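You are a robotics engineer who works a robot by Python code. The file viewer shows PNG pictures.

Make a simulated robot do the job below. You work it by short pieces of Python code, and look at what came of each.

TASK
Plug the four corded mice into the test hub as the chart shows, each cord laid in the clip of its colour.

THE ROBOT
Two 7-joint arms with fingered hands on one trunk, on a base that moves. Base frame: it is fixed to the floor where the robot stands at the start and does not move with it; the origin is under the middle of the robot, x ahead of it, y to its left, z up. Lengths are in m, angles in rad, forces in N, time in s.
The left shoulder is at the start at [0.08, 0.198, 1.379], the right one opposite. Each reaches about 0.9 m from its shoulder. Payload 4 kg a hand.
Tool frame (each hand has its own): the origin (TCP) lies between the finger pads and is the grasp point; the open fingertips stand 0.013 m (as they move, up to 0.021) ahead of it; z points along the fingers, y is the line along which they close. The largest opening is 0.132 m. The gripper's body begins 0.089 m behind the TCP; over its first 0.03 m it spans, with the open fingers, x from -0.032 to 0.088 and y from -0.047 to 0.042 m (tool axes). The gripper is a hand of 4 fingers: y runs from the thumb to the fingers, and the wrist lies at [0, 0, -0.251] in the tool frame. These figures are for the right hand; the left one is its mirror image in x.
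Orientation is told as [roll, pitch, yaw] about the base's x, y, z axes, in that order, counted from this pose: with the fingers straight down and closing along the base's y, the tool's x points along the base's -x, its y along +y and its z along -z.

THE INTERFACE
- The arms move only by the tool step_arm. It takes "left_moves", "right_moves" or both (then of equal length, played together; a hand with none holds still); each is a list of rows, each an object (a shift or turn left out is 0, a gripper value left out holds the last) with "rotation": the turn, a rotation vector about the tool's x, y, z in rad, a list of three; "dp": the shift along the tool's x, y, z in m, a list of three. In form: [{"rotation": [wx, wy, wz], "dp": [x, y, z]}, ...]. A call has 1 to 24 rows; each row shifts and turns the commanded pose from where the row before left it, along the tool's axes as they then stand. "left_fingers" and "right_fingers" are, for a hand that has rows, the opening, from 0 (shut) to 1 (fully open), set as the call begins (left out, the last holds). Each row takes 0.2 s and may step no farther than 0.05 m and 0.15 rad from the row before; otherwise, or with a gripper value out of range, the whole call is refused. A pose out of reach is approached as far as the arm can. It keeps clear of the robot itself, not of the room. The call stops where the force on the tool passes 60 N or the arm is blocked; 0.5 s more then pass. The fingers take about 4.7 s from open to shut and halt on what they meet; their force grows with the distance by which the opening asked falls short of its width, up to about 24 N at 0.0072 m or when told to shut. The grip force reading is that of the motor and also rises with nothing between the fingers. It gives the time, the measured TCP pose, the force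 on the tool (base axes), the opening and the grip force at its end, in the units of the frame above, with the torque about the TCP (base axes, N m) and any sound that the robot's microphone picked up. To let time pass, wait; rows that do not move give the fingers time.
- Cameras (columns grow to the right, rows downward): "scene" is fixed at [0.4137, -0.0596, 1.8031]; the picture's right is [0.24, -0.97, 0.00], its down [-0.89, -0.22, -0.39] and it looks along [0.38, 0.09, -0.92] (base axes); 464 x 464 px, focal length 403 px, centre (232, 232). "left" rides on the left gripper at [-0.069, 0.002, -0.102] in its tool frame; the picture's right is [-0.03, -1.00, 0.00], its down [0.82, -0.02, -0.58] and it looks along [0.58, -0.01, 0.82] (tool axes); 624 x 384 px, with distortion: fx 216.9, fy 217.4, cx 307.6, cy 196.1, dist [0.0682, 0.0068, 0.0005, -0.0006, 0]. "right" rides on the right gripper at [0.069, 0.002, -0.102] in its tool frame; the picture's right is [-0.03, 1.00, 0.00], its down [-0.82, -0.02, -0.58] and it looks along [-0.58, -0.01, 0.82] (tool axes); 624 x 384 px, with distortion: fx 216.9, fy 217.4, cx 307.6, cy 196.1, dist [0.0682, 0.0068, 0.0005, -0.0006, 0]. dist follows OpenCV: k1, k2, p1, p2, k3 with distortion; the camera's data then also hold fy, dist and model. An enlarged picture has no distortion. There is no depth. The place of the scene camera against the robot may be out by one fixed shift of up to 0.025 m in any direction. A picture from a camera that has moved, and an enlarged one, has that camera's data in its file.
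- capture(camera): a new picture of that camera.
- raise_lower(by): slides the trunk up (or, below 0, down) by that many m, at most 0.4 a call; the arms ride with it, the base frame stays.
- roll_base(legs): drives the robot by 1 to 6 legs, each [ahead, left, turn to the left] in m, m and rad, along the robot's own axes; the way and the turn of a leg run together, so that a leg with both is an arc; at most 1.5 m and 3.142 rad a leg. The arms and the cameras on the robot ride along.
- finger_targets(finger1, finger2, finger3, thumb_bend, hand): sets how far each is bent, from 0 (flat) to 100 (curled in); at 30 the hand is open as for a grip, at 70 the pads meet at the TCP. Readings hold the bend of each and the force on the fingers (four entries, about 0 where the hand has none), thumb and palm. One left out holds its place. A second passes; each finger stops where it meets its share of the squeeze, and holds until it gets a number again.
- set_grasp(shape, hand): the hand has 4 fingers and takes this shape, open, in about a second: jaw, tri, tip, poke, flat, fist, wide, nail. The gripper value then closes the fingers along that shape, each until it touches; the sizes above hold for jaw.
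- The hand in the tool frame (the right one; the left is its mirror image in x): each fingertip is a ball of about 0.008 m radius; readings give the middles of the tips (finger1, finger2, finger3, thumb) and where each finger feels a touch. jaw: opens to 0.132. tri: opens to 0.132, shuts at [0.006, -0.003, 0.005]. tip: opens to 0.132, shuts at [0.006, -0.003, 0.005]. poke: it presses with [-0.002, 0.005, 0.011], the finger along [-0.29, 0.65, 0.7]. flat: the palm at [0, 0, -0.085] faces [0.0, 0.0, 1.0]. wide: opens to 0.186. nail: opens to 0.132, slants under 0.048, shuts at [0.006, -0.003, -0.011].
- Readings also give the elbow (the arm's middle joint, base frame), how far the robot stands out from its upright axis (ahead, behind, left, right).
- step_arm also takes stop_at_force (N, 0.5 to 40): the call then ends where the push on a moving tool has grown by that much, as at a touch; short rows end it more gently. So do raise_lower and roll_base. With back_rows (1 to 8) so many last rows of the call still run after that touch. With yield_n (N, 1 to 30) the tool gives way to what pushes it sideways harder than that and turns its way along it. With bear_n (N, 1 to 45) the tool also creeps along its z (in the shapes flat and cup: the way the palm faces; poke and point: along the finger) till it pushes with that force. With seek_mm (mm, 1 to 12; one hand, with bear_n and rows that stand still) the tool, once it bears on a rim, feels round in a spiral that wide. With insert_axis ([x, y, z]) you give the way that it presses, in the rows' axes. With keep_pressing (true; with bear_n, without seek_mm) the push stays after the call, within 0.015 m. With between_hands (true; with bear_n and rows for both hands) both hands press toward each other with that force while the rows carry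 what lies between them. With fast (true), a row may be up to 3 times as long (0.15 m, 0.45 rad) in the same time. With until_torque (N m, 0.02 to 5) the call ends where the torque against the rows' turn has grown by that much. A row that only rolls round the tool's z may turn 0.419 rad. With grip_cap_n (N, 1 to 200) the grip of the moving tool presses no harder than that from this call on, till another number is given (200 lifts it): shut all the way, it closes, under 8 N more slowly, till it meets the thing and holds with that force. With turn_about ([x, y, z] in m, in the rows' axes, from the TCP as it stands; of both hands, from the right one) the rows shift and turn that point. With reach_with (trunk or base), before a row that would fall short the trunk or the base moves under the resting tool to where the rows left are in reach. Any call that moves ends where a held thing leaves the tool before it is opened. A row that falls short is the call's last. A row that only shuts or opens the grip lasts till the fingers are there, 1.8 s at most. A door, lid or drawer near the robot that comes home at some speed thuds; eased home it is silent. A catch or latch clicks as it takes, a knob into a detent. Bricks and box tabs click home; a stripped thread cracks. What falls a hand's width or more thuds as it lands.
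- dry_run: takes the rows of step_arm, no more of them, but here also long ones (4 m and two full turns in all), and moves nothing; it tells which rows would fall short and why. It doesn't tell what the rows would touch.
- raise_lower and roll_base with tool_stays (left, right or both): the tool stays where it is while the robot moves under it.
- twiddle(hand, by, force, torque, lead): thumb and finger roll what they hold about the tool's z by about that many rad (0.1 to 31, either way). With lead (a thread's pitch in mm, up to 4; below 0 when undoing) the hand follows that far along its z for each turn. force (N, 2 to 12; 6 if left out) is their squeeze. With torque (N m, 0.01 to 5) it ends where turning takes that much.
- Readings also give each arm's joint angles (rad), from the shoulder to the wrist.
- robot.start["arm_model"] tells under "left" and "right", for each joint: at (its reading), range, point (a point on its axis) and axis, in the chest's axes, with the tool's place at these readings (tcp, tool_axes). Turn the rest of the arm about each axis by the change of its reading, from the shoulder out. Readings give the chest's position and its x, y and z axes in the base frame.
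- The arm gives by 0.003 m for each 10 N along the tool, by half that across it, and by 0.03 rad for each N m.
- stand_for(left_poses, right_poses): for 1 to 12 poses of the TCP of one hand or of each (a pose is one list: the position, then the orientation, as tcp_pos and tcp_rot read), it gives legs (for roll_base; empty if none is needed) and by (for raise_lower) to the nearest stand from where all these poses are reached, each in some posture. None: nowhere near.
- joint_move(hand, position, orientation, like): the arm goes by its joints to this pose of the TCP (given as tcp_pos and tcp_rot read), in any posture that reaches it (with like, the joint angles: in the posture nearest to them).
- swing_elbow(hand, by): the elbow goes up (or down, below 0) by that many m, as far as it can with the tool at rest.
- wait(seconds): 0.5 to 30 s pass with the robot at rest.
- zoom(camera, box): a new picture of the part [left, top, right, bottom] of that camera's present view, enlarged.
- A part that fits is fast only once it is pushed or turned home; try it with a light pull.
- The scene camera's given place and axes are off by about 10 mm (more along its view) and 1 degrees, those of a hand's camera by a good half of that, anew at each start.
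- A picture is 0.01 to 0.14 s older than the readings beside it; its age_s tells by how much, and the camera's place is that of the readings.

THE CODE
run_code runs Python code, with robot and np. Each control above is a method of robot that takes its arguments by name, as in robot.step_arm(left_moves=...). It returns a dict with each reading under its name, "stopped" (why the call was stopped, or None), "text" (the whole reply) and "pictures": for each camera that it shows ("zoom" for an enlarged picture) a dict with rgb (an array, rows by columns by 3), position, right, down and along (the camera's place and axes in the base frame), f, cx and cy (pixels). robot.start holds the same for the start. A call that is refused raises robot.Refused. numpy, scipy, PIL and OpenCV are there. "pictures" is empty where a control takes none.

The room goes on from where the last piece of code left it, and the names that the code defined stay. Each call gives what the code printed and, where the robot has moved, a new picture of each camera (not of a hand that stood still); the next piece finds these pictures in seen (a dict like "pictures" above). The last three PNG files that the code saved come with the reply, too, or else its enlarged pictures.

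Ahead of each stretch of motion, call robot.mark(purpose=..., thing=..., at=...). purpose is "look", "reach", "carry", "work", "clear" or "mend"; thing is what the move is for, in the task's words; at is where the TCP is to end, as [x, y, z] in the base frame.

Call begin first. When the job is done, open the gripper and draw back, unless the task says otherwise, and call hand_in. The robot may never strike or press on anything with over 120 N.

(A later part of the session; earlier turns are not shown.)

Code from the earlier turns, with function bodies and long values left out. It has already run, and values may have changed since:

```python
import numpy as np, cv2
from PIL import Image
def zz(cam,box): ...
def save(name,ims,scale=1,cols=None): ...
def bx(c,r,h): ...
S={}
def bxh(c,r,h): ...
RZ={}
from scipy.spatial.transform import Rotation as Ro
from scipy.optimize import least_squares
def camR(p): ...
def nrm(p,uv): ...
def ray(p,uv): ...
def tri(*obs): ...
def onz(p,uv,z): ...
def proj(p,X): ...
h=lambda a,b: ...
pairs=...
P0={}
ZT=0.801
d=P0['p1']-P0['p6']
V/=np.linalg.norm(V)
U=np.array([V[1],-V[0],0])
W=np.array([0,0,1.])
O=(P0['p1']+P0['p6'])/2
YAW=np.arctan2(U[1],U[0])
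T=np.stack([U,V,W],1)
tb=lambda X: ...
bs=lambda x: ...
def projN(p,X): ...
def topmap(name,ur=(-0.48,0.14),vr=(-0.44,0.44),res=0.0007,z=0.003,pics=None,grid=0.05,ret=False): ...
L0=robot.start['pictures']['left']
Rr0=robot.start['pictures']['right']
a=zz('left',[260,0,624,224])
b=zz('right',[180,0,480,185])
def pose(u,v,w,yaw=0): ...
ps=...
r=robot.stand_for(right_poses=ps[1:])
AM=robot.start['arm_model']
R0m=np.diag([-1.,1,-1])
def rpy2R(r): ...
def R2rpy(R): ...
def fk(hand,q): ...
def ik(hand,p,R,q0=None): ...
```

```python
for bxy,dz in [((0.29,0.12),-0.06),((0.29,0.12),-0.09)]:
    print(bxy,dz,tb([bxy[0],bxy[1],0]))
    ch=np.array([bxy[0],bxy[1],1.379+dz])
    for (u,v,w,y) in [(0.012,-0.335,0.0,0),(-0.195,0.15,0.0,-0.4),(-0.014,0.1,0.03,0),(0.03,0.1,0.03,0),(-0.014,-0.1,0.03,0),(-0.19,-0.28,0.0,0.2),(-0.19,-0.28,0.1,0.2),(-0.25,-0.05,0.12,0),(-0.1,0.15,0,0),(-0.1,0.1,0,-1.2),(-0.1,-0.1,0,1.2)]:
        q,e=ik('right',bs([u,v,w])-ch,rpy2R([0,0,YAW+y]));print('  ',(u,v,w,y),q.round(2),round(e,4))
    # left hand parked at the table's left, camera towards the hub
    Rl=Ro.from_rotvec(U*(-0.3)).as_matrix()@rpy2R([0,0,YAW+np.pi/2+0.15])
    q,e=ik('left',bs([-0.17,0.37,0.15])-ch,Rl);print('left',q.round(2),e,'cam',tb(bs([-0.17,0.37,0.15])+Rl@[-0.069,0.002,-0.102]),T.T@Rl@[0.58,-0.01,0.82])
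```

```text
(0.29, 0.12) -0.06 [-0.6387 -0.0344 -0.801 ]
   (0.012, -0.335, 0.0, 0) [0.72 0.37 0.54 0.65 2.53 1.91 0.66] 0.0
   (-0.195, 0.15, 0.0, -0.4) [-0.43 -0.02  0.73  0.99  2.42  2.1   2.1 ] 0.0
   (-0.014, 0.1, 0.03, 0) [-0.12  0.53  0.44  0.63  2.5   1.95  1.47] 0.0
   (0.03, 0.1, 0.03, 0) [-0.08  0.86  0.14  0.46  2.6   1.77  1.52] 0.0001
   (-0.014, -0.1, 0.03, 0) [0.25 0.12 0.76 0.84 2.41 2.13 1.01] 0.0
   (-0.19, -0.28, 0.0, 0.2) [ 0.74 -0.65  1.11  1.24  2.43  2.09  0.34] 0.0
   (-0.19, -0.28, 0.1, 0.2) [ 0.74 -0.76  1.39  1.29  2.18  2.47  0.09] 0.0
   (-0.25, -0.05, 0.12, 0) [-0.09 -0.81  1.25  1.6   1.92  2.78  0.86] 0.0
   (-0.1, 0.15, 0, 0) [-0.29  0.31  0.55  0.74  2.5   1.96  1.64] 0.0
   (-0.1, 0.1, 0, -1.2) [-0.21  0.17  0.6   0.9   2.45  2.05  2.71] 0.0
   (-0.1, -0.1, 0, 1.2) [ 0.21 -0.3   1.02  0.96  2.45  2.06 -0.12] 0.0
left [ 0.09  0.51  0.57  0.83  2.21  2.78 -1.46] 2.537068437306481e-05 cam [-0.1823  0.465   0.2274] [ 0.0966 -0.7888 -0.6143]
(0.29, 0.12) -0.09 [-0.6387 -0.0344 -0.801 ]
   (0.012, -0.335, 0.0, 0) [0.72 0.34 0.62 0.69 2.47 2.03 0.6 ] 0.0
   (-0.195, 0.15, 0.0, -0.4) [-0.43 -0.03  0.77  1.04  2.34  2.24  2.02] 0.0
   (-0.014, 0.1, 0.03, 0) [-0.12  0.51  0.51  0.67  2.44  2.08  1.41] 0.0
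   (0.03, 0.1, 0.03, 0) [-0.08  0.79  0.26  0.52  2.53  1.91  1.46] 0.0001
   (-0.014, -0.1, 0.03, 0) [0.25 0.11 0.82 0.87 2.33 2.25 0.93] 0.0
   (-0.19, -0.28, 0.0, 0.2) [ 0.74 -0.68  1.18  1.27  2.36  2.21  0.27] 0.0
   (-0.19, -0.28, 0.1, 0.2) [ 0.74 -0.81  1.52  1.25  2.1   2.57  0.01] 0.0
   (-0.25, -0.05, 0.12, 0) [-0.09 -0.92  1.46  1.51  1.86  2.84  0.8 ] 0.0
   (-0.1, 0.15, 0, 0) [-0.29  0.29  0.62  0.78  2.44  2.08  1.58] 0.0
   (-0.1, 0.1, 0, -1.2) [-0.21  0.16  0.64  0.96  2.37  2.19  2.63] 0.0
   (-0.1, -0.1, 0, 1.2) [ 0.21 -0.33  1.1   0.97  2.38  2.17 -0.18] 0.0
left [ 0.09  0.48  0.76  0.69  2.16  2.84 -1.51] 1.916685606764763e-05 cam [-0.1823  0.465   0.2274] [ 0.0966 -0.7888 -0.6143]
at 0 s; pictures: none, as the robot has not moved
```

```python
ST=dict(robot.start)
def upd(r):
    for k,v in r.items():
        if k not in('pictures',): ST[k]=v
    return r
def L(x): return [float(a) for a in x]
def mark(purpose,thing,uvw): robot.mark(purpose=purpose,thing=thing,at=L(bs(uvw)))
robot.mark(purpose='reach',thing='yellow mouse plug',at=[0.635,-0.058,0.968])
r=upd(robot.roll_base(legs=[[0.12,0.12,0],[0.17,0,0]]));print(r['text'])
for k,v in r['pictures'].items(): print(k,v['position'])
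```

```text
clock: 3.2
left_tcp_pos: [0.661, 0.2418, 1.0275]
left_tcp_rot: [-0.001, 0.004, 0.001]
left_force: [-0.1, -0.2, 0.6]
left_moment: [-0.02, 0.01, 0.03]
left_finger_gap: 0.1322
left_grip_force: 0.0
left_shape: jaw
left_bend: [30.0, 30.0, 30.0, 30.0]
left_finger forces: [0.0, 0.0, 0.0, 0.0, 0.0, 0.0]
left_fingertips: [[-0.0181, 0.074, 0.006], [0.0183, 0.0741, 0.0048], [0.018, -0.0738, 0.0055], [-0.0179, -0.074, 0.0051]]
left_joint angles: [-0.255, -0.873, 1.609, 1.314, 1.887, 2.817, -2.569]
left_elbow: [0.3787, 0.3138, 1.1733]
right_tcp_pos: [0.6369, -0.0582, 1.0281]
right_tcp_rot: [0.0, 0.003, 0.0]
right_force: [-0.3, -1.0, 0.2]
right_moment: [0.01, 0.0, -0.01]
right_finger_gap: 0.1319
right_grip_force: 0.1
right_shape: jaw
right_bend: [30.0, 30.0, 30.0, 30.0]
right_finger forces: [0.1, 0.0, 0.0, 0.0, 0.0, 0.0]
right_fingertips: [[0.0184, 0.0744, 0.0051], [-0.0185, 0.0743, 0.0048], [-0.0183, -0.0739, 0.0054], [0.0178, -0.0739, 0.0049]]
right_joint angles: [-0.075, -1.035, 1.613, 1.466, 1.901, 2.803, 0.407]
right_elbow: [0.349, -0.078, 1.1703]
trunk travel left (down, up): [-0.789, 0.051]
robot x, y, heading: [0.2932, 0.1167, -0.002]
stands out: [0.466, 0.275, 0.296, 0.275]
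chest position: [0.2933, 0.1202, 1.3791]
chest axes: [[1.0, -0.001, -0.0024], [0.001, 1.0, 0.0001], [0.0024, -0.0001, 1.0]]
at 3 s; pictures: scene, right, left
```

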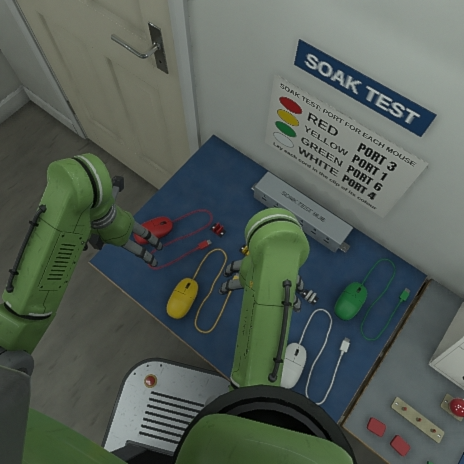

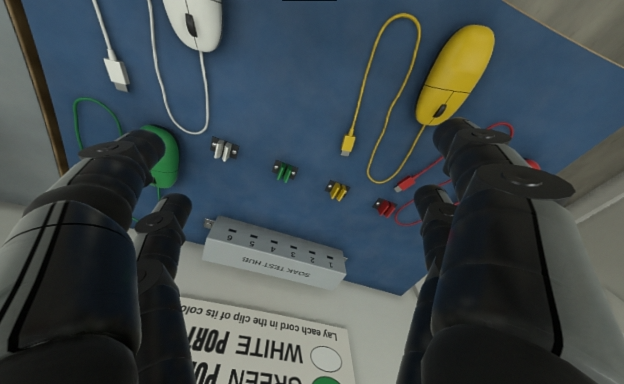

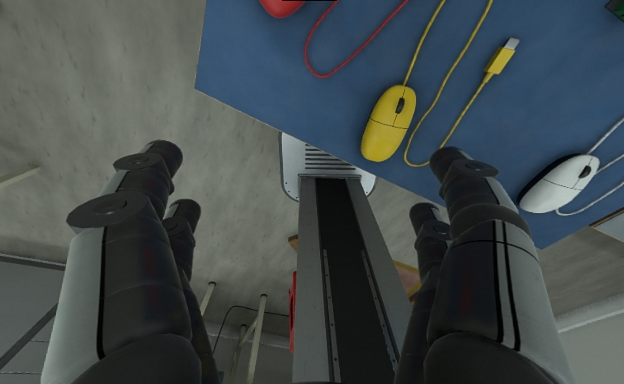

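```python
def tcp(hand): return np.array(ST[hand+'_tcp_pos'],float),rpy2R(ST[hand+'_tcp_rot'])
def zat(cam,uvw,half,base=False):
    p=robot.capture(camera=cam)['pictures'][cam]
    c,r=proj(p,np.array(uvw) if base else bs(uvw))
    H_,W_=p['rgb'].shape[:2];hw=half*W_/H_
    c=np.clip(c,hw,W_-hw);r=np.clip(r,half,H_-half)
    return zz(cam,L([c-hw,r-half,c+hw,r+half]))
R1={}
R1['h']=zat('right',[0,0,0.03],45)
R1['y']=zat('right',[-0.215,0.024,0.004],20)
R1['c']=zat('right',[-0.14,0.0,0.004],28)
R1['c2']=zat('right',[-0.14,-0.15,0.004],20)
R1['c3']=zat('right',[-0.16,0.15,0.004],24)
R1['w']=zat('right',[-0.185,-0.28,0.004],32)
for k in R1: print(k,R1[k]['rgb'].shape,R1[k]['f'],R1[k]['position'])
cr=lambda p:p['rgb'][:380,:620]
save('a.png',[R1['h']],scale=2);save('b.png',[R1['c']],scale=2)
save('c.png',[cr(R1[k]) for k in ['y','c2','c3','w']],cols=2)
```

```text
h (382, 624, 3) 935.1 [ 0.5676 -0.055   1.1287]
y (382, 624, 3) 2091.2 [ 0.5676 -0.055   1.1287]
c (382, 624, 3) 1487.1 [ 0.5676 -0.055   1.1287]
c2 (382, 624, 3) 2083.1 [ 0.5676 -0.055   1.1287]
c3 (382, 624, 3) 1735.3 [ 0.5676 -0.055   1.1287]
w (382, 624, 3) 1320.2 [ 0.5676 -0.055   1.1287]
at 3 s; pictures: a.png, b.png, c.png
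```

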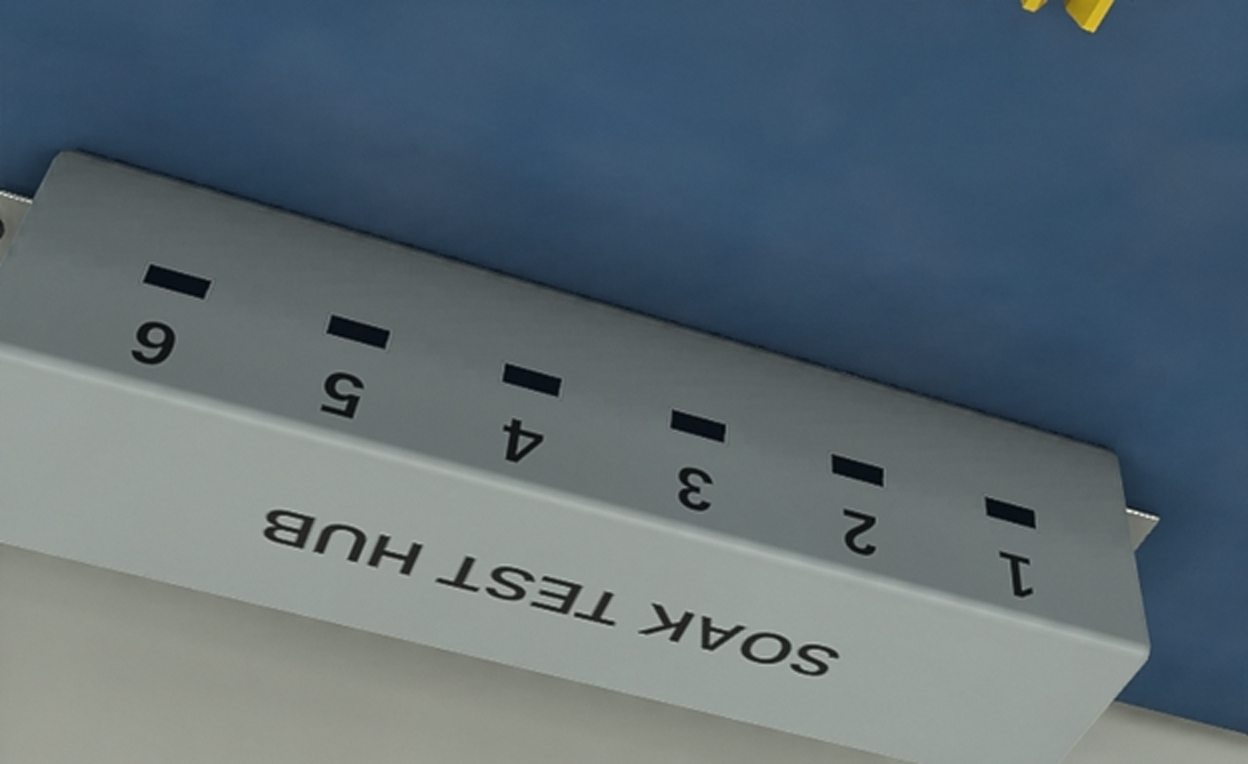

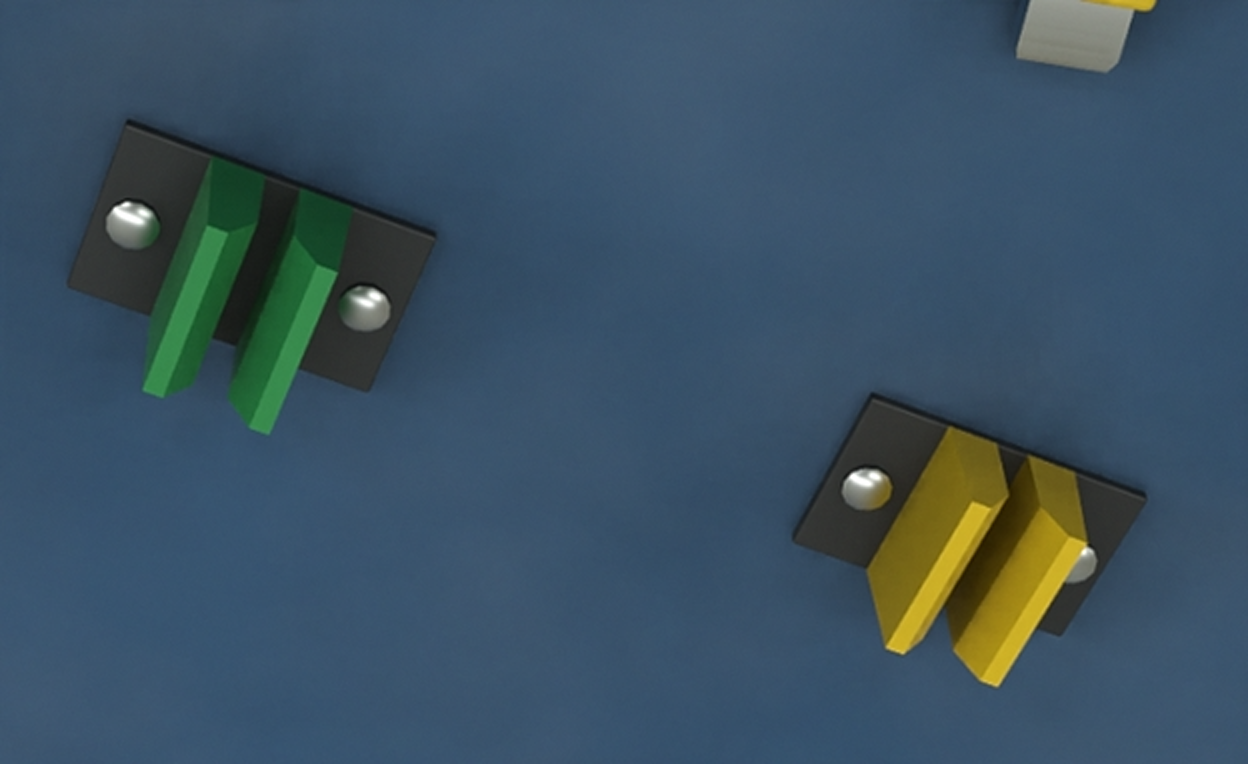

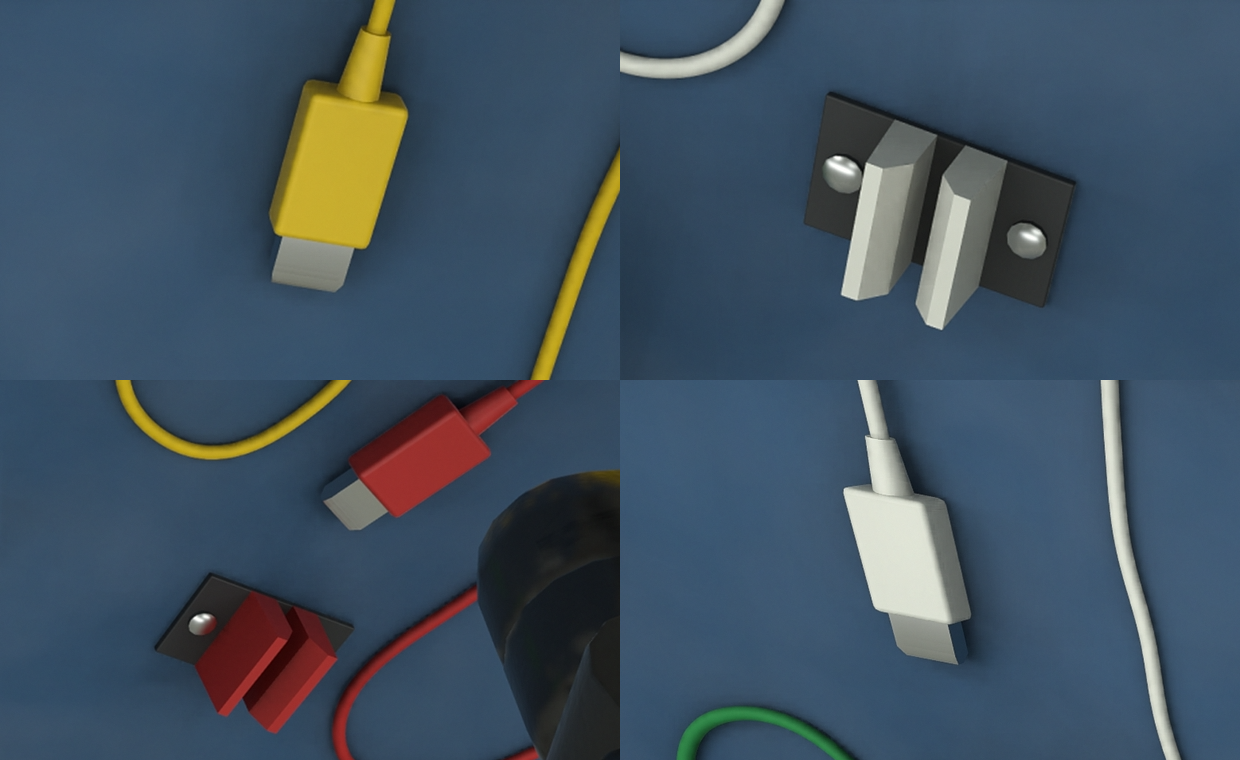

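```python
OBS=[]  # (cam, view id, picture, name, uv)
def slim(p): return {k:v for k,v in p.items() if k!='rgb'}
def add(cam,vid,p,d):
    for k,uv in d.items(): OBS.append((cam,vid,slim(p),k,np.array(uv,float)))
for k,(a,b) in pairs.items():
    if k.startswith('hubT') or k.startswith('wtip'): continue
    add('scene','s',a[0],{k:a[1]});add('right','r0',b[0],{k:b[1]})
add('scene','s',S['c'],{'gsL':(62.5,126.5),'gcNR':(128,216),'gcNL':(31,146),'gcFL':(72,93),'gcFR':(168,162),'wcFL':(317,270)})
add('scene','s',S['yel'],{'ysL':(717-464,78.5),'ycNR':(778-464,165),'ycNL':(685-464,99),'ycFR':(819-464,114),'ycFL':(727-464,47)})
add('scene','s',S['red'],{'rcNR':(317,230),'rcNL':(229,166),'rcFR':(358,181)})
add('right','r0',RZ['c'],{'gcNR':h(875,331),'gcNL':h(1129,399),'gcFR':h(797,431)})
add('right','r1',R1['h'],{'p6':h(177,281),'p5':h(358.5,332),'p4':h(532,380),'p3':h(698,426),'p2':h(857.5,470),'p1':h(1010.5,512.5)})
add('right','r1',R1['c'],{'gsR':h(133,224),'gsL':h(365,307),'ysR':h(867,488),'gcNR':h(128,121),'gcNL':h(436,235),'gcFR':h(68,285),'gcFL':h(370,391),'ycNR':h(873,394),'ycNL':h(1146,495),'ycFR':h(793,540),'ycFL':h(1059,636)})
add('right','r1',R1['c2'],{'wsR':(842-620,174),'wsL':(1027-620,240),'wcNR':(829-620,93),'wcNL':(1076-620,183),'wcFR':(804-620,223),'wcFL':(1045-620,307)})
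add('right','r1',R1['c3'],{'rsR':(202,623.5-380),'rcNR':(211,574-380),'rcNL':(354,627-380),'rcFR':(156,650-380)})
# clip top corners
add('right','r1',R1['c'],{'gtop':h(269,435)});add('right','r0',RZ['c'],{'gtop':h(991,590)})
COR={c:np.zeros(6) for c in['scene','right','left']}
PT={}
def fix(p,cam,cor=None):
    c=COR[cam] if cor is None else cor
    q=dict(p);R=camR(p);q['position']=np.array(p['position'])+R@c[:3];R2=R@Ro.from_rotvec(c[3:]).as_matrix()
    q['right'],q['down'],q['along']=R2.T;return q
EXTRA=[]
def bundle(verbose=True):
    global VC
    names=sorted({o[3] for o in OBS if sum(1 for x in OBS if x[3]==o[3])>1})
    obs=[o for o in OBS if o[3] in names];vids=sorted({o[1] for o in obs if o[0]!='scene'})
    cams=['scene','right','left']
    X0=[PT[n] if n in PT else tri(*[(o[2],o[4]) for o in obs if o[3]==n])[0] for n in names]
    Rs=np.array([camR(o[2]) for o in obs]);Ps=np.array([o[2]['position'] for o in obs]);N=np.array([nrm(o[2],o[4])[:2] for o in obs]);F=np.array([o[2]['f'] for o in obs])
    ci=np.array([cams.index(o[0]) for o in obs]);pi=np.array([names.index(o[3]) for o in obs]);vi=np.array([vids.index(o[1])+1 if o[0]!='scene' else 0 for o in obs])
    sg=np.array([0.5 if o[3][0]=='p' else 1.2 for o in obs]);nv=len(vids)
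    def f(x):
        c=x[:18].reshape(3,6);vc=np.vstack([np.zeros(6),x[18:18+6*nv].reshape(-1,6)]);X=x[18+6*nv:].reshape(-1,3)
        cc=c[ci]+vc[vi]
        y=np.einsum('nji,nj->ni',Rs,X[pi]-Ps)-cc[:,:3];y=Ro.from_rotvec(-cc[:,3:]).apply(y)
        e=(y[:,:2]/y[:,2:]-N)*(F/sg)[:,None]
        pr=np.r_[c[0,:3]/0.02,c[0,3:]/0.017,c[1,:3]/0.005,c[1,3:]/0.01,c[2,:3]/0.005,c[2,3:]/0.01,(vc[1:,:3]/0.0004).ravel(),(vc[1:,3:]/0.001).ravel()]
        ex=[g(dict(zip(cams,c)),dict(zip(names,X))) for g in EXTRA]
        return np.r_[e.ravel(),pr,np.concatenate(ex) if ex else []]
    s=least_squares(f,np.r_[np.concatenate([COR[c] for c in cams]),np.zeros(6*nv),np.ravel(X0)],x_scale=0.001)
    sd=np.sqrt(np.diag(np.linalg.inv(s.jac.T@s.jac)))
    for i,c in enumerate(cams):
        COR[c]=s.x[6*i:6*i+6]
        if verbose: print(c,COR[c],'sd',sd[6*i:6*i+6])
    VC=dict(zip(vids,s.x[18:18+6*nv].reshape(-1,6)))
    for n,X in zip(names,s.x[18+6*nv:].reshape(-1,3)): PT[n]=X
    e=np.linalg.norm(s.fun[:2*len(obs)].reshape(-1,2),axis=1)
    print('rms',np.sqrt((e**2).mean()),'worst',[(obs[i][1],obs[i][3],round(e[i],1)) for i in np.argsort(-e)[:4]])
bundle()
for k in PT: print(k,tb(PT[k]))
```

```text
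scene [-0.0129  0.0028 -0.0033  0.0061  0.0119  0.0098] sd [0.0092 0.0093 0.0055 0.0082 0.0091 0.0042]
right [-0.0007  0.0003  0.0004 -0.0011 -0.0005  0.0108] sd [0.0049 0.0049 0.0049 0.0043 0.0068 0.0051]
left [-0.  0.  0.  0. -0. -0.] sd [0.005 0.005 0.005 0.01  0.01  0.01 ]
rms 0.34464737215151287 worst [('s', 'gcNR', np.float64(0.9)), ('s', 'rcFR', np.float64(0.8)), ('s', 'wcNL', np.float64(0.7)), ('r1', 'gcNR', np.float64(0.7))]
gcFL [-0.1246 -0.0291  0.0018]
gcFR [-0.1248 -0.0689  0.0015]
gcNL [-0.1483 -0.0289  0.0014]
gcNR [-0.1486 -0.0687  0.001 ]
gsL [-0.1367 -0.0339  0.0034]
gsR [-0.1372 -0.0642  0.0038]
gtop [-0.1245 -0.0411  0.0195]
hubscrew [ 0.0333 -0.1487  0.0048]
p1 [0.0053 0.0992 0.0325]
p2 [0.0047 0.0591 0.0325]
p3 [0.004  0.0188 0.0326]
p4 [ 0.0036 -0.0212  0.0325]
p5 [ 0.003  -0.0614  0.0325]
p6 [ 0.0024 -0.1014  0.0325]
rcFR [-0.1227  0.1302  0.002 ]
rcNL [-0.1462  0.1695  0.0028]
rcNR [-0.1462  0.1305  0.0014]
rsR [-0.1345  0.1347  0.0039]
wcFL [-0.1251 -0.1287  0.0006]
wcFR [-0.1266 -0.1686  0.0022]
wcNL [-0.1497 -0.1284  0.0011]
wcNR [-0.1502 -0.1682  0.0014]
wsL [-0.1381 -0.1334  0.0038]
wsR [-0.1383 -0.1637  0.0037]
ycFL [-0.1233  0.0701  0.0023]
ycFR [-0.1238  0.0305  0.0018]
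ycNL [-0.1475  0.0702  0.0022]
ycNR [-0.1468  0.0312 -0.0002]
ysR [-0.1357  0.0353  0.0038]
at 3 s; pictures: none, as the robot has not moved
```

```python
def setframe():
    global U,V,O,YAW,T
    ps=np.array([PT['p%d'%i] for i in range(1,7)]);c=ps.mean(0)
    d=(np.arange(6)[::-1]-2.5)@(ps-c);V=np.array([d[0],d[1],0]);V/=np.linalg.norm(V);U=np.array([V[1],-V[0],0])
    O=np.array([c[0],c[1],ZT]);YAW=np.arctan2(U[1],U[0]);T=np.stack([U,V,W],1);print('frame',O,YAW,'port z',c[2])
setframe()
py=fix(R1['y'],'right')
for uv in [(305,97),(408,109),(368,249),(272,235)]: print(tb(onz(py,uv,ZT+0.008)))
print(tb(onz(py,(304,287),ZT+0.0055)),tb(onz(py,(375,31),ZT+0.004)))
print(tb(tri((py,(338,172)),(fix(S['yel'],'scene'),(662.5-464,330)))[0]))
def brief(r,hand='right'):
    p,R=tcp(hand);e=Ro.from_matrix(T.T@R@R0m).as_euler('xyz')
    print('t',r.get('clock'),'stopped:',r['stopped'],'| uvw',tb(p),'rpy',e,'| F',T.T@np.array(ST[hand+'_force']),'| gap',ST[hand+'_finger_gap'],'grip',ST[hand+'_grip_force'],ST[hand+'_finger forces'])
    for l in r['text'].splitlines():
        if not l.startswith(('left_','right_','trunk travel','robot x','stands out','chest','clock')): print('   ',l)
mark('reach','yellow mouse plug',[-0.22,0.025,0.05])
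r=upd(robot.raise_lower(by=-0.06));brief(r)
r=upd(robot.set_grasp(shape='nail',hand='right'));print(r['text'])
```

```text
frame [ 0.8901 -0.1121  0.801 ] -0.4349897156596862 port z 0.8335146277339002
[-0.2321  0.0129  0.008 ]
[-0.2366  0.0288  0.008 ]
[-0.2135  0.0346  0.008 ]
[-0.2097  0.0189  0.008 ]
[-0.2027  0.029   0.0055] [-0.2446  0.0192  0.004 ]
[-0.223  0.024  0.007]
t 4.5 stopped: None | uvw [-0.2556 -0.0582  0.1666] rpy [0.    0.001 0.435] | F [-0.8226 -0.6028 -0.5   ] | gap 0.1319 grip 0.0 [0.0, 0.0, 0.0, 0.0, 0.0, 0.0]
clock: 5.4
left_tcp_pos: [0.6582, 0.2408, 0.9675]
left_tcp_rot: [-0.001, 0.002, -0.001]
left_force: [0.4, 0.1, -0.8]
left_moment: [0.01, 0.05, -0.01]
left_finger_gap: 0.1322
left_grip_force: 0.1
left_shape: jaw
left_bend: [30.0, 30.0, 30.0, 30.0]
left_finger forces: [0.1, 0.0, 0.0, 0.1, 0.1, 0.0]
left_fingertips: [[-0.0181, 0.074, 0.006], [0.0183, 0.0741, 0.0048], [0.018, -0.0738, 0.0055], [-0.0179, -0.074, 0.0051]]
left_joint angles: [-0.257, -0.859, 1.583, 1.328, 1.871, 2.834, -2.583]
left_elbow: [0.3805, 0.3156, 1.1105]
right_tcp_pos: [0.6338, -0.0571, 0.9674]
right_tcp_rot: [0.0, 0.001, 0.0]
right_force: [0.2, 0.0, 0.3]
right_moment: [0.03, -0.01, 0.03]
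right_finger_gap: 0.1319
right_grip_force: 0.1
right_shape: nail
right_bend: [30.0, 30.0, 30.0, 30.0]
right_finger forces: [0.1, 0.1, 0.0, 0.0, 0.0, 0.0]
right_fingertips: [[0.0184, 0.0744, 0.0051], [-0.0185, 0.0743, 0.0048], [-0.0183, -0.0739, 0.0054], [0.0178, -0.0739, 0.0049]]
right_joint angles: [-0.077, -1.019, 1.59, 1.478, 1.883, 2.82, 0.391]
right_elbow: [0.3498, -0.0772, 1.1107]
trunk travel left (down, up): [-0.729, 0.111]
robot x, y, heading: [0.2931, 0.1167, -0.002]
stands out: [0.464, 0.275, 0.296, 0.275]
chest position: [0.29, 0.121, 1.3221]
chest axes: [[1.0, -0.001, -0.0008], [0.001, 1.0, 0.0001], [0.0008, -0.0001, 1.0]]
at 5 s; pictures: scene, right, left
```

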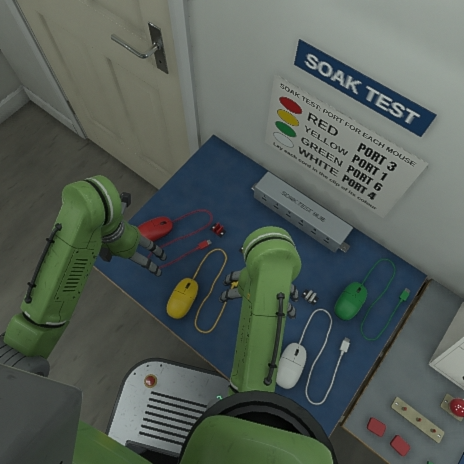

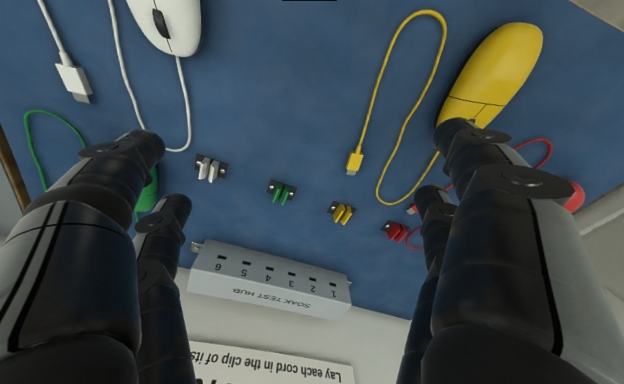

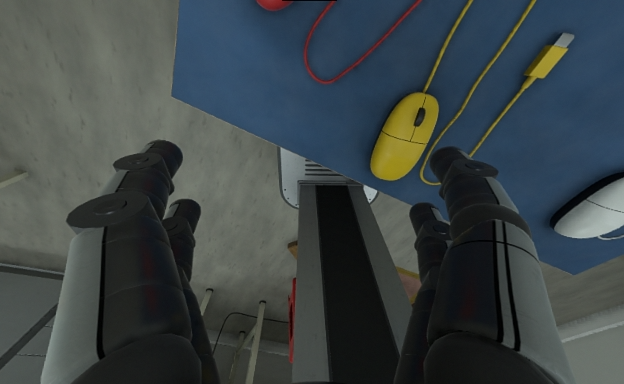

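```python
def portblob(pic,cam,i):
    q=fix(pic,cam);X=PT['p%d'%i];c=proj(q,X)
    cs=np.array([proj(q,X+a*V*0.0065+b*W*0.0028) for a,b in[(1,1),(1,-1),(-1,-1),(-1,1)]]);area=cv2.contourArea(cs.astype(np.float32))
    g=pic['rgb'].astype(float).mean(2);H_,W_=g.shape;rad=int(np.ptp(cs,axis=0).max()*1.1)+4
    x0,y0=int(max(c[0]-rad,0)),int(max(c[1]-rad,0));x1,y1=int(min(c[0]+rad,W_)),int(min(c[1]+rad,H_))
    if x1-x0<8 or y1-y0<8: return None
    s=cv2.resize(g[y0:y1,x0:x1],None,fx=4,fy=4,interpolation=cv2.INTER_LINEAR);th=(np.median(s)+np.percentile(s,1))/2
    n,lab,st,ce=cv2.connectedComponentsWithStats((s<th).astype(np.uint8));best=None
    for j in range(1,n):
        a=st[j,4]/16;pos=(ce[j]+.5)/4+[x0,y0]
        if st[j,0]==0 or st[j,1]==0 or st[j,0]+st[j,2]==s.shape[1] or st[j,1]+st[j,3]==s.shape[0]: continue
        hull=cv2.contourArea(cv2.convexHull(np.argwhere(lab==j)[:,::-1].astype(np.int32)))/16
        if 0.7<a/area<1.35 and a>0.85*hull and (best is None or np.linalg.norm(pos-c)<best[1]): best=(pos,np.linalg.norm(pos-c),a/area)
    return best
def addports(cam,vid,pic):
    for i in range(1,7):
        b=portblob(pic,cam,i)
        if b is not None: add(cam,vid,pic,{'p%d'%i:b[0]});print('p',i,b[0].round(1),round(b[1],1),round(b[2],2),end=' | ')
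    print()
R2={'h':zat('right',[0,0,0.03],45),'c':zat('right',[-0.14,0.0,0.004],32),'y':zat('right',[-0.215,0.024,0.004],20)}
L2={'y':zat('left',[-0.215,0.024,0.004],32)}
addports('right','r2',R2['h'])

from scipy.interpolate import PchipInterpolator
from scipy.spatial.transform import Slerp
def RY(yaw=0,pitch=0,roll=0): return T@Ro.from_euler('xyz',[roll,pitch,yaw]).as_matrix()@R0m
def path(hand,wps,step=0.035,rstep=0.12,n=None,ease=True):
    p0,R0_=tcp(hand);ps=[p0]+[np.array(w[0]) for w in wps];Rs=Ro.from_matrix([R0_]+[w[1] for w in wps])
    seg=[max(np.linalg.norm(ps[i+1]-ps[i])/step,(Rs[i].inv()*Rs[i+1]).magnitude()/rstep,1e-3) for i in range(len(wps))]
    s=np.r_[0,np.cumsum(seg)]
    if n is None: n=int(np.ceil(s[-1]+(1 if ease and s[-1]>1 else 0)))
    w=np.ones(n)
    if ease and n>2: w[0]=w[-1]=0.5
    t=np.clip(np.cumsum(w)/w.sum()*s[-1],0,s[-1])
    P=PchipInterpolator(s,np.array(ps)@T)(t)@T.T;RR=Slerp(s,Rs)(t).as_matrix()
    return list(zip(P,RR))
def rows(hand,poses):
    p,R=tcp(hand);out=[]
    for p2,R2_ in poses:
        out.append({'dp':L(R.T@(p2-p)),'rotation':L(Ro.from_matrix(R.T@R2_).as_rotvec())});p,R=p2,R2_
    return out
def go(hand,wps,fingers=None,step=0.035,rstep=0.12,n=None,hold=0,**kw):
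    rw=rows(hand,path(hand,wps,step,rstep,n))+[{'dp':[0,0,0]}]*hold
    a={hand+'_moves':rw}
    if fingers is not None: a[hand+'_fingers']=float(fingers)
    r=upd(robot.step_arm(**a,**kw));brief(r,hand);return r
Rl=Ro.from_rotvec(U*(-0.3)).as_matrix()@RY(np.pi/2+0.15)
Ry=RY(0.255);tgt=bs([-0.2245,0.0235,0.05])-Ry@[0.006,-0.003,0]
lr=rows('left',path('left',[(bs([-0.15,0.37,0.14]),Rl)],n=16));rr=rows('right',path('right',[(tgt,Ry)],n=16))
print(robot.dry_run(left_moves=lr,right_moves=rr)['text'])
```

```text
p 1 [536.2 256.6] 2.3 1.0 | p 2 [450.6 235.4] 2.2 1.01 | p 3 [361.1 213.3] 2.3 1.0 | p 4 [267.2 190. ] 2.3 1.0 | p 5 [168.7 165.6] 2.5 1.0 | p 6 [ 65.1 139.9] 2.7 1.0 | 
every row is in reach
left fingertips at the last pose, as now bent (base frame): [[0.843, 0.324, 0.935], [0.834, 0.291, 0.946], [0.975, 0.249, 0.939], [0.985, 0.282, 0.929]]
right fingertips at the last pose, as now bent (base frame): [[0.699, 0.081, 0.847], [0.734, 0.075, 0.847], [0.708, -0.071, 0.847], [0.672, -0.064, 0.847]]
at 5 s; pictures: scene, 056_zoom.png, 058_zoom.png, 060_zoom.png
```

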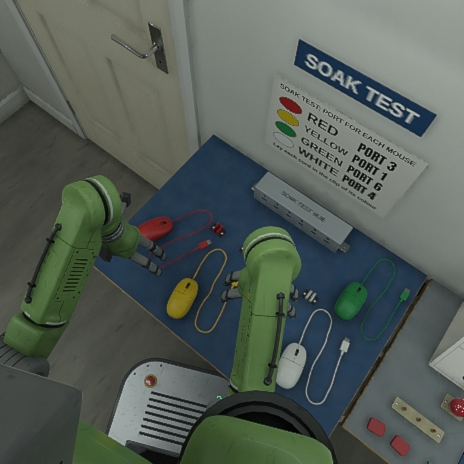

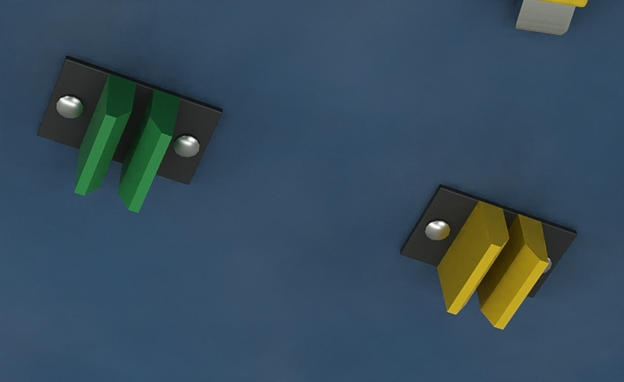

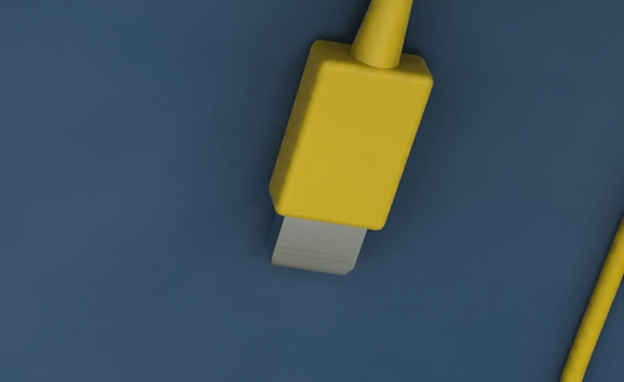

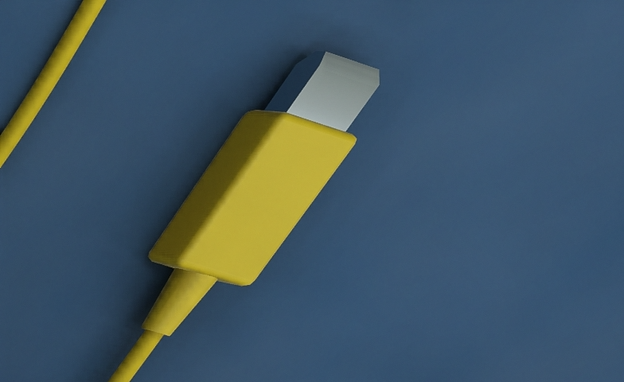

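```python
add('right','r2',R2['c'],{'gsR':(69.5,107),'gsL':(186.5,146),'ysR':(437.5,230),'gcNR':(67,57),'gcNL':(223,111),'gcFR':(38,134),'gcFL':(189.5,185),'ycNR':(440,185),'ycNL':(577,232.5),'ycFR':(401,252)})
robot.mark(purpose='reach',thing='yellow mouse plug',at=L(tgt))
r=upd(robot.step_arm(left_moves=lr,right_moves=rr,right_fingers=0.028/0.132));print(r['text'])
```

```text
clock: 9.9
left_tcp_pos: [0.9109, 0.2882, 0.9417]
left_tcp_rot: [0.043, 0.291, 1.292]
left_force: [-0.2, -0.4, 0.4]
left_moment: [-0.03, 0.01, -0.02]
left_finger_gap: 0.1322
left_grip_force: 0.1
left_shape: jaw
left_bend: [30.0, 30.0, 30.0, 30.0]
left_finger forces: [0.0, 0.0, 0.0, 0.0, 0.0, 0.0]
left_fingertips: [[-0.0181, 0.074, 0.006], [0.0183, 0.0741, 0.0048], [0.018, -0.0738, 0.0055], [-0.0179, -0.074, 0.0051]]
left_joint angles: [0.065, 0.583, 0.672, 0.517, 2.471, 2.443, -1.218]
left_elbow: [0.6333, 0.3334, 1.1606]
right_tcp_pos: [0.7028, 0.0057, 0.8509]
right_tcp_rot: [0.002, 0.0, -0.184]
right_force: [-0.7, -0.7, 0.0]
right_moment: [0.03, -0.05, -0.03]
right_finger_gap: 0.0271
right_grip_force: 0.0
right_shape: nail
right_bend: [67.0, 67.0, 67.0, 51.0]
right_finger forces: [0.0, 0.1, 0.0, 0.0, 0.0, 0.1]
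right_fingertips: [[0.0175, 0.0215, -0.0103], [-0.0176, 0.0217, -0.0112], [-0.0187, -0.0223, -0.011], [0.0172, -0.0221, -0.0101]]
right_joint angles: [-0.246, -0.508, 1.077, 1.3, 2.246, 2.379, 1.103]
right_elbow: [0.4044, -0.0693, 1.0445]
left joints allow a turn about the tool's z of: [1.92, -4.363]
right joints allow a turn about the tool's z of: [2.269, -4.189]
trunk travel left (down, up): [-0.729, 0.111]
robot x, y, heading: [0.2931, 0.1167, -0.002]
stands out: [0.714, 0.275, 0.293, 0.282]
chest position: [0.2927, 0.1202, 1.3166]
chest axes: [[1.0, -0.001, -0.0022], [0.001, 1.0, -0.0002], [0.0022, 0.0002, 1.0]]
at 10 s; pictures: scene, right, left
```

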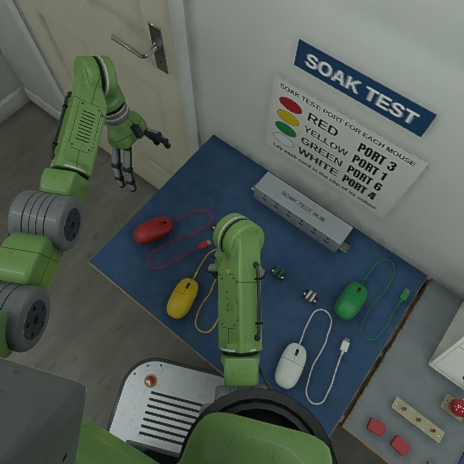

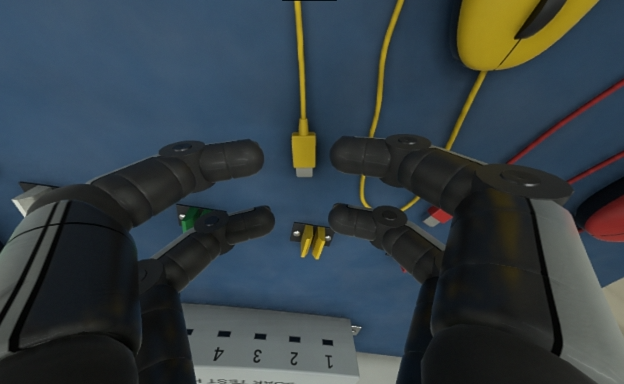

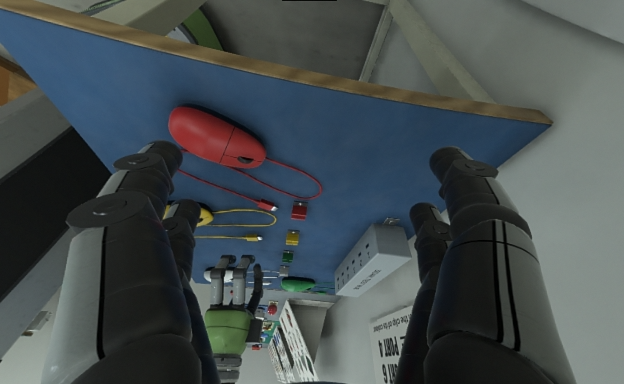

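```python
R3={'f':zz('right',[215,105,385,210]),'f2':zz('right',[235,185,370,268]),'h':zz('right',[200,285,360,384])}
L3={'f':zz('left',[195,235,290,294]),'h':zz('left',[305,225,415,293]),'c':zz('left',[240,195,350,263])}
addports('right','r3',R3['h'])
save('a.png',[R3['f']],scale=2);save('b.png',[R3['f2']],scale=2)
save('c.png',[cr(L3['f']),cr(L3['h']),cr(L3['c']),cr(R3['h'])],cols=2)
TIP3=(tcp('right'),np.array(ST['right_fingertips']))
```

```text
p 1 [495.5 228.2] 6.5 1.03 | p 2 [367.8 216.5] 6.0 1.04 | p 3 [235.  204.4] 6.0 1.03 | p 4 [ 96.9 191.9] 6.0 1.03 |
at 10 s; pictures: a.png, b.png, c.png
```

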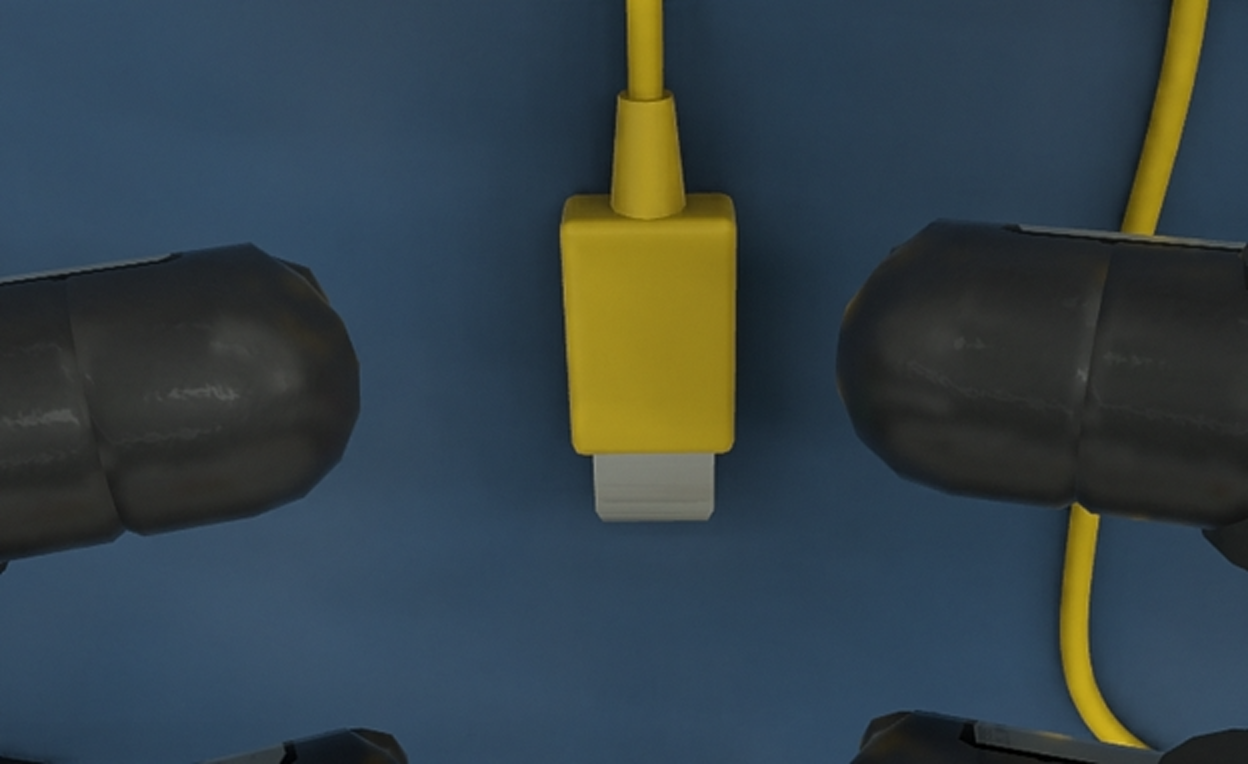

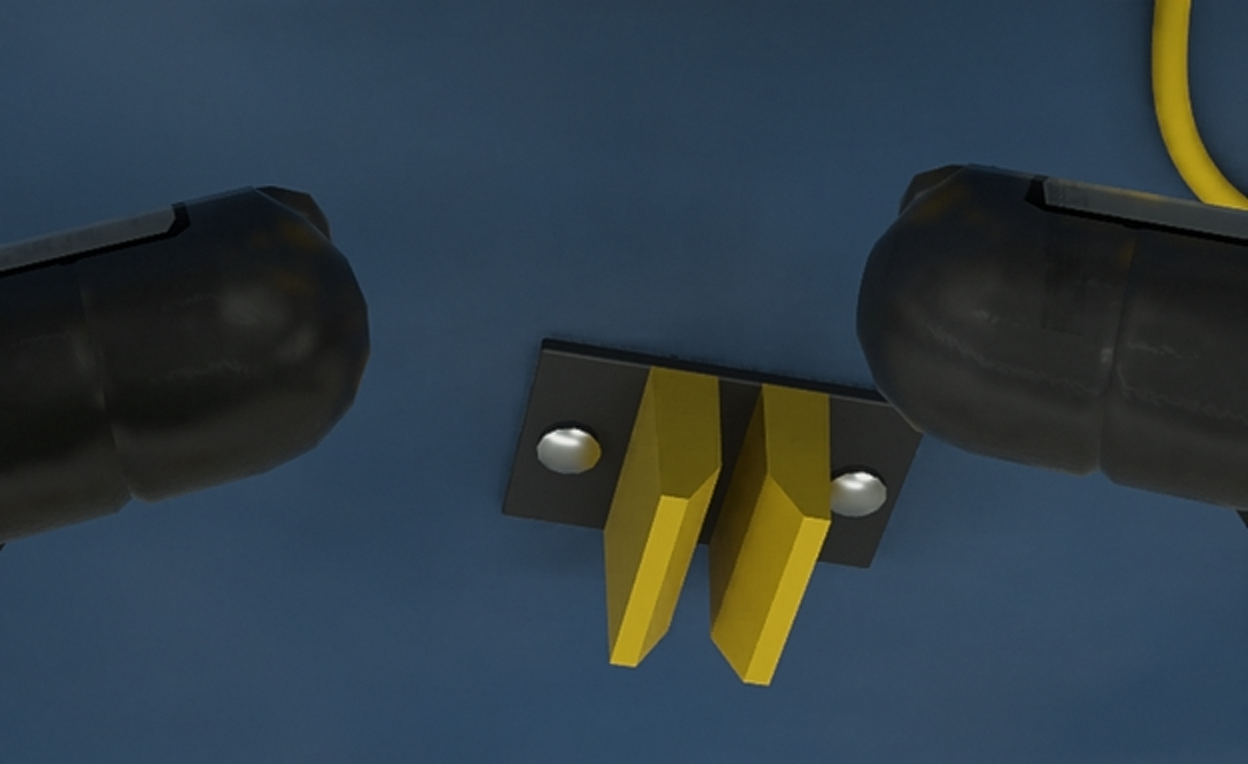

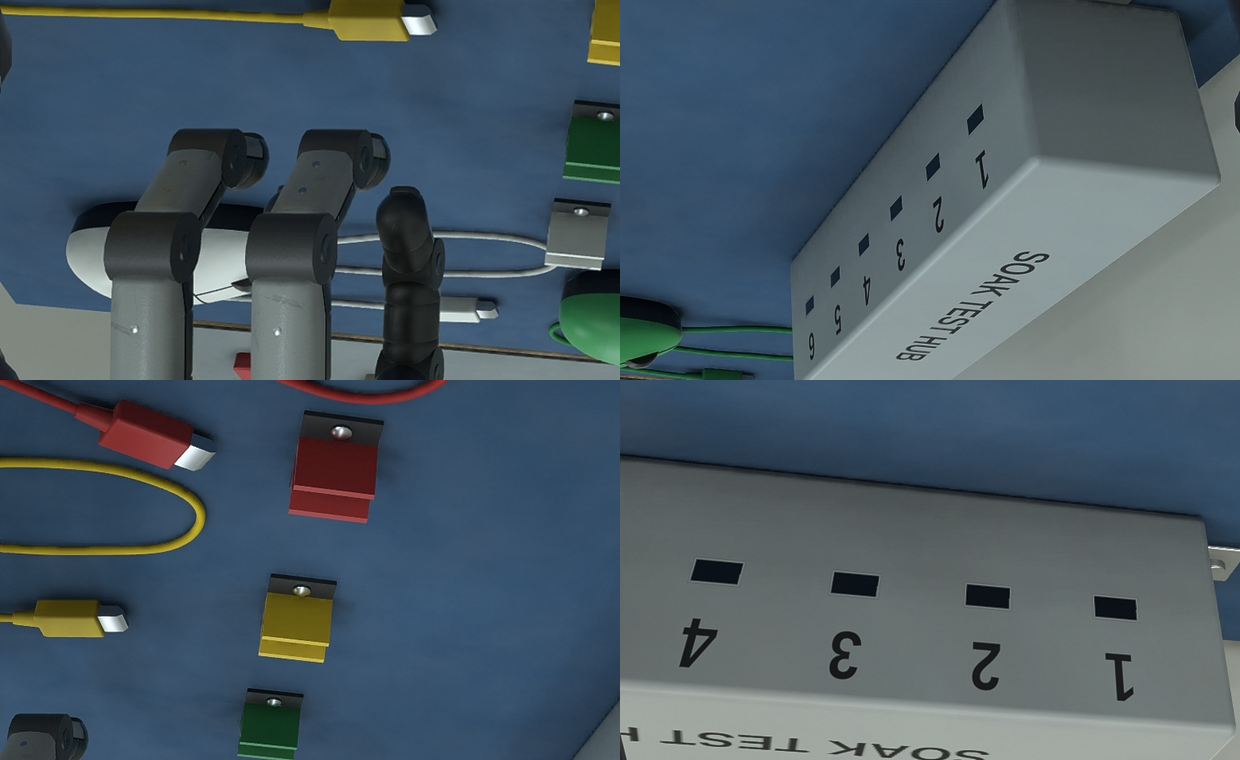

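```python
add('right','r3',R3['f2'],{'ysR':h(569,450),'ysL':h(856,493),'ycNR':h(544,340),'ycFR':h(502,513),'ycFL':h(867,569)})
add('left','l3',L3['h'],{'p1':(975.5-620,119),'p2':(933.5-620,166.5),'p3':(896.5-620,208),'p4':(864-620,244.5),'p5':(835-620,277),'p6':(809.5-620,305.5)})
add('left','l3',L3['c'],{'ysL':(302,591-380),'gsL':(274,702.5-380),'rsL':(341.5,432.5-380),'rcNL':(305,411.5-380),'ycNL':(271,574-380),'ycFL':(337,581-380),'gcNL':(248,689-380),'gcFL':(304,695-380)})
add('scene','s',S['red'],{'rsL':(260,146.5)})
# plug top-face centre and strain relief end
add('right','r1',R1['y'],{'ytop':(338,172)});add('right','r2',R2['y'],{'ytop':(353,145)});add('right','r3',R3['f'],{'ytop':h(650.5,343)})
SIL=[(R3['f'],3,[(360,390),(352,440),(335,470),(305,497),(345,325),(357,355)]),(R3['f'],0,[(837,355),(842,322),(862,283),(843,405),(865,445),(905,478)]),
(R3['f2'],2,[(370,335),(357,395),(320,445),(365,297),(345,255)]),(R3['f2'],1,[(857,315),(862,275),(885,232),(872,375),(900,415),(945,450)])]
def tipres(c,X,raw=False):
    (p,R),tp=TIP3;o=[]
    for pic,i,pts in SIL:
        q=fix(slim(pic),'right',c['right']);C=p+R@tp[i];Rc=camR(q)
        for uv in pts:
            d=Rc@nrm(q,h(*uv));d/=np.linalg.norm(d);o.append(np.linalg.norm(np.cross(C-q['position'],d)))
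    o=np.array(o)
    return o if raw else (o-o.mean())/0.0005
print(tipres(COR,None,True))
EXTRA[:]=[tipres]
bundle();print(tipres(COR,None,True));setframe()
for k in ['p1','p6','ysL','ysR','gsL','gsR','wsL','wsR','rsL','rsR','ycNR','ycFR','ytop','gtop']: print(k,tb(PT[k]))
print(VC)
```

```text
[0.0076 0.0043 0.0023 0.0025 0.0116 0.0098 0.0141 0.0152 0.0161 0.0121 0.0098 0.0069 0.0056 0.0021 0.0018 0.0077 0.0101 0.0122 0.0131 0.0136 0.0105
 0.009  0.0071]
scene [-0.0181 -0.001   0.009   0.0106  0.0172  0.0078] sd [0.0059 0.0066 0.0021 0.0062 0.0057 0.003 ]
right [ 0.004   0.0059  0.0115 -0.0043 -0.0045  0.0097] sd [0.0003 0.0003 0.0012 0.0023 0.0025 0.003 ]
left [ 0.0012 -0.0016 -0.0001  0.0033  0.0082  0.0032] sd [0.002  0.0021 0.0016 0.0039 0.004  0.0036]
rms 0.46832446644409126 worst [('l3', 'ycFL', np.float64(1.3)), ('l3', 'ysL', np.float64(1.0)), ('r3', 'ycNR', np.float64(1.0)), ('r2', 'ycFR', np.float64(1.0))]
[0.0076 0.0077 0.0078 0.0078 0.0077 0.0077 0.008  0.008  0.0079 0.008  0.0079 0.0078 0.0084 0.0083 0.0081 0.0085 0.0085 0.0081 0.008  0.0078 0.0081
 0.0081 0.0083]
frame [ 0.9004 -0.1092  0.801 ] -0.4353753274471397 port z 0.8307427303466955
p1 [-0.0001  0.0999  0.0296]
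p6 [-0.     -0.0999  0.0299]
ysL [-0.1397  0.0641  0.0006]
ysR [-0.1394  0.0342  0.0004]
gsL [-0.1397 -0.0348  0.001 ]
gsR [-0.1394 -0.0648  0.0006]
wsL [-0.1392 -0.1338  0.0006]
wsR [-0.1391 -0.1639  0.0005]
rsL [-0.1397  0.1634  0.0008]
rsR [-0.1396  0.1332  0.0004]
ycNR [-0.1508  0.0296 -0.0026]
ycFR [-0.1279  0.0293 -0.0008]
ytop [-0.2227  0.0235  0.0049]
gtop [-0.1271 -0.0415  0.0161]
{'l3': array([ 0.    , -0.    , -0.    ,  0.    ,  0.0001,  0.    ]), 'r0': array([ 0.0001,  0.0003,  0.    , -0.0007,  0.0003, -0.0003]), 'r1': array([-0.    , -0.0001, -0.0006,  0.    , -0.    , -0.0008]), 'r2': array([-0.0003, -0.    ,  0.0004,  0.0002, -0.0003, -0.0001]), 'r3': array([ 0.0002, -0.0001,  0.0002,  0.0006,  0.    ,  0.0011])}
at 10 s; pictures: none, as the robot has not moved
```

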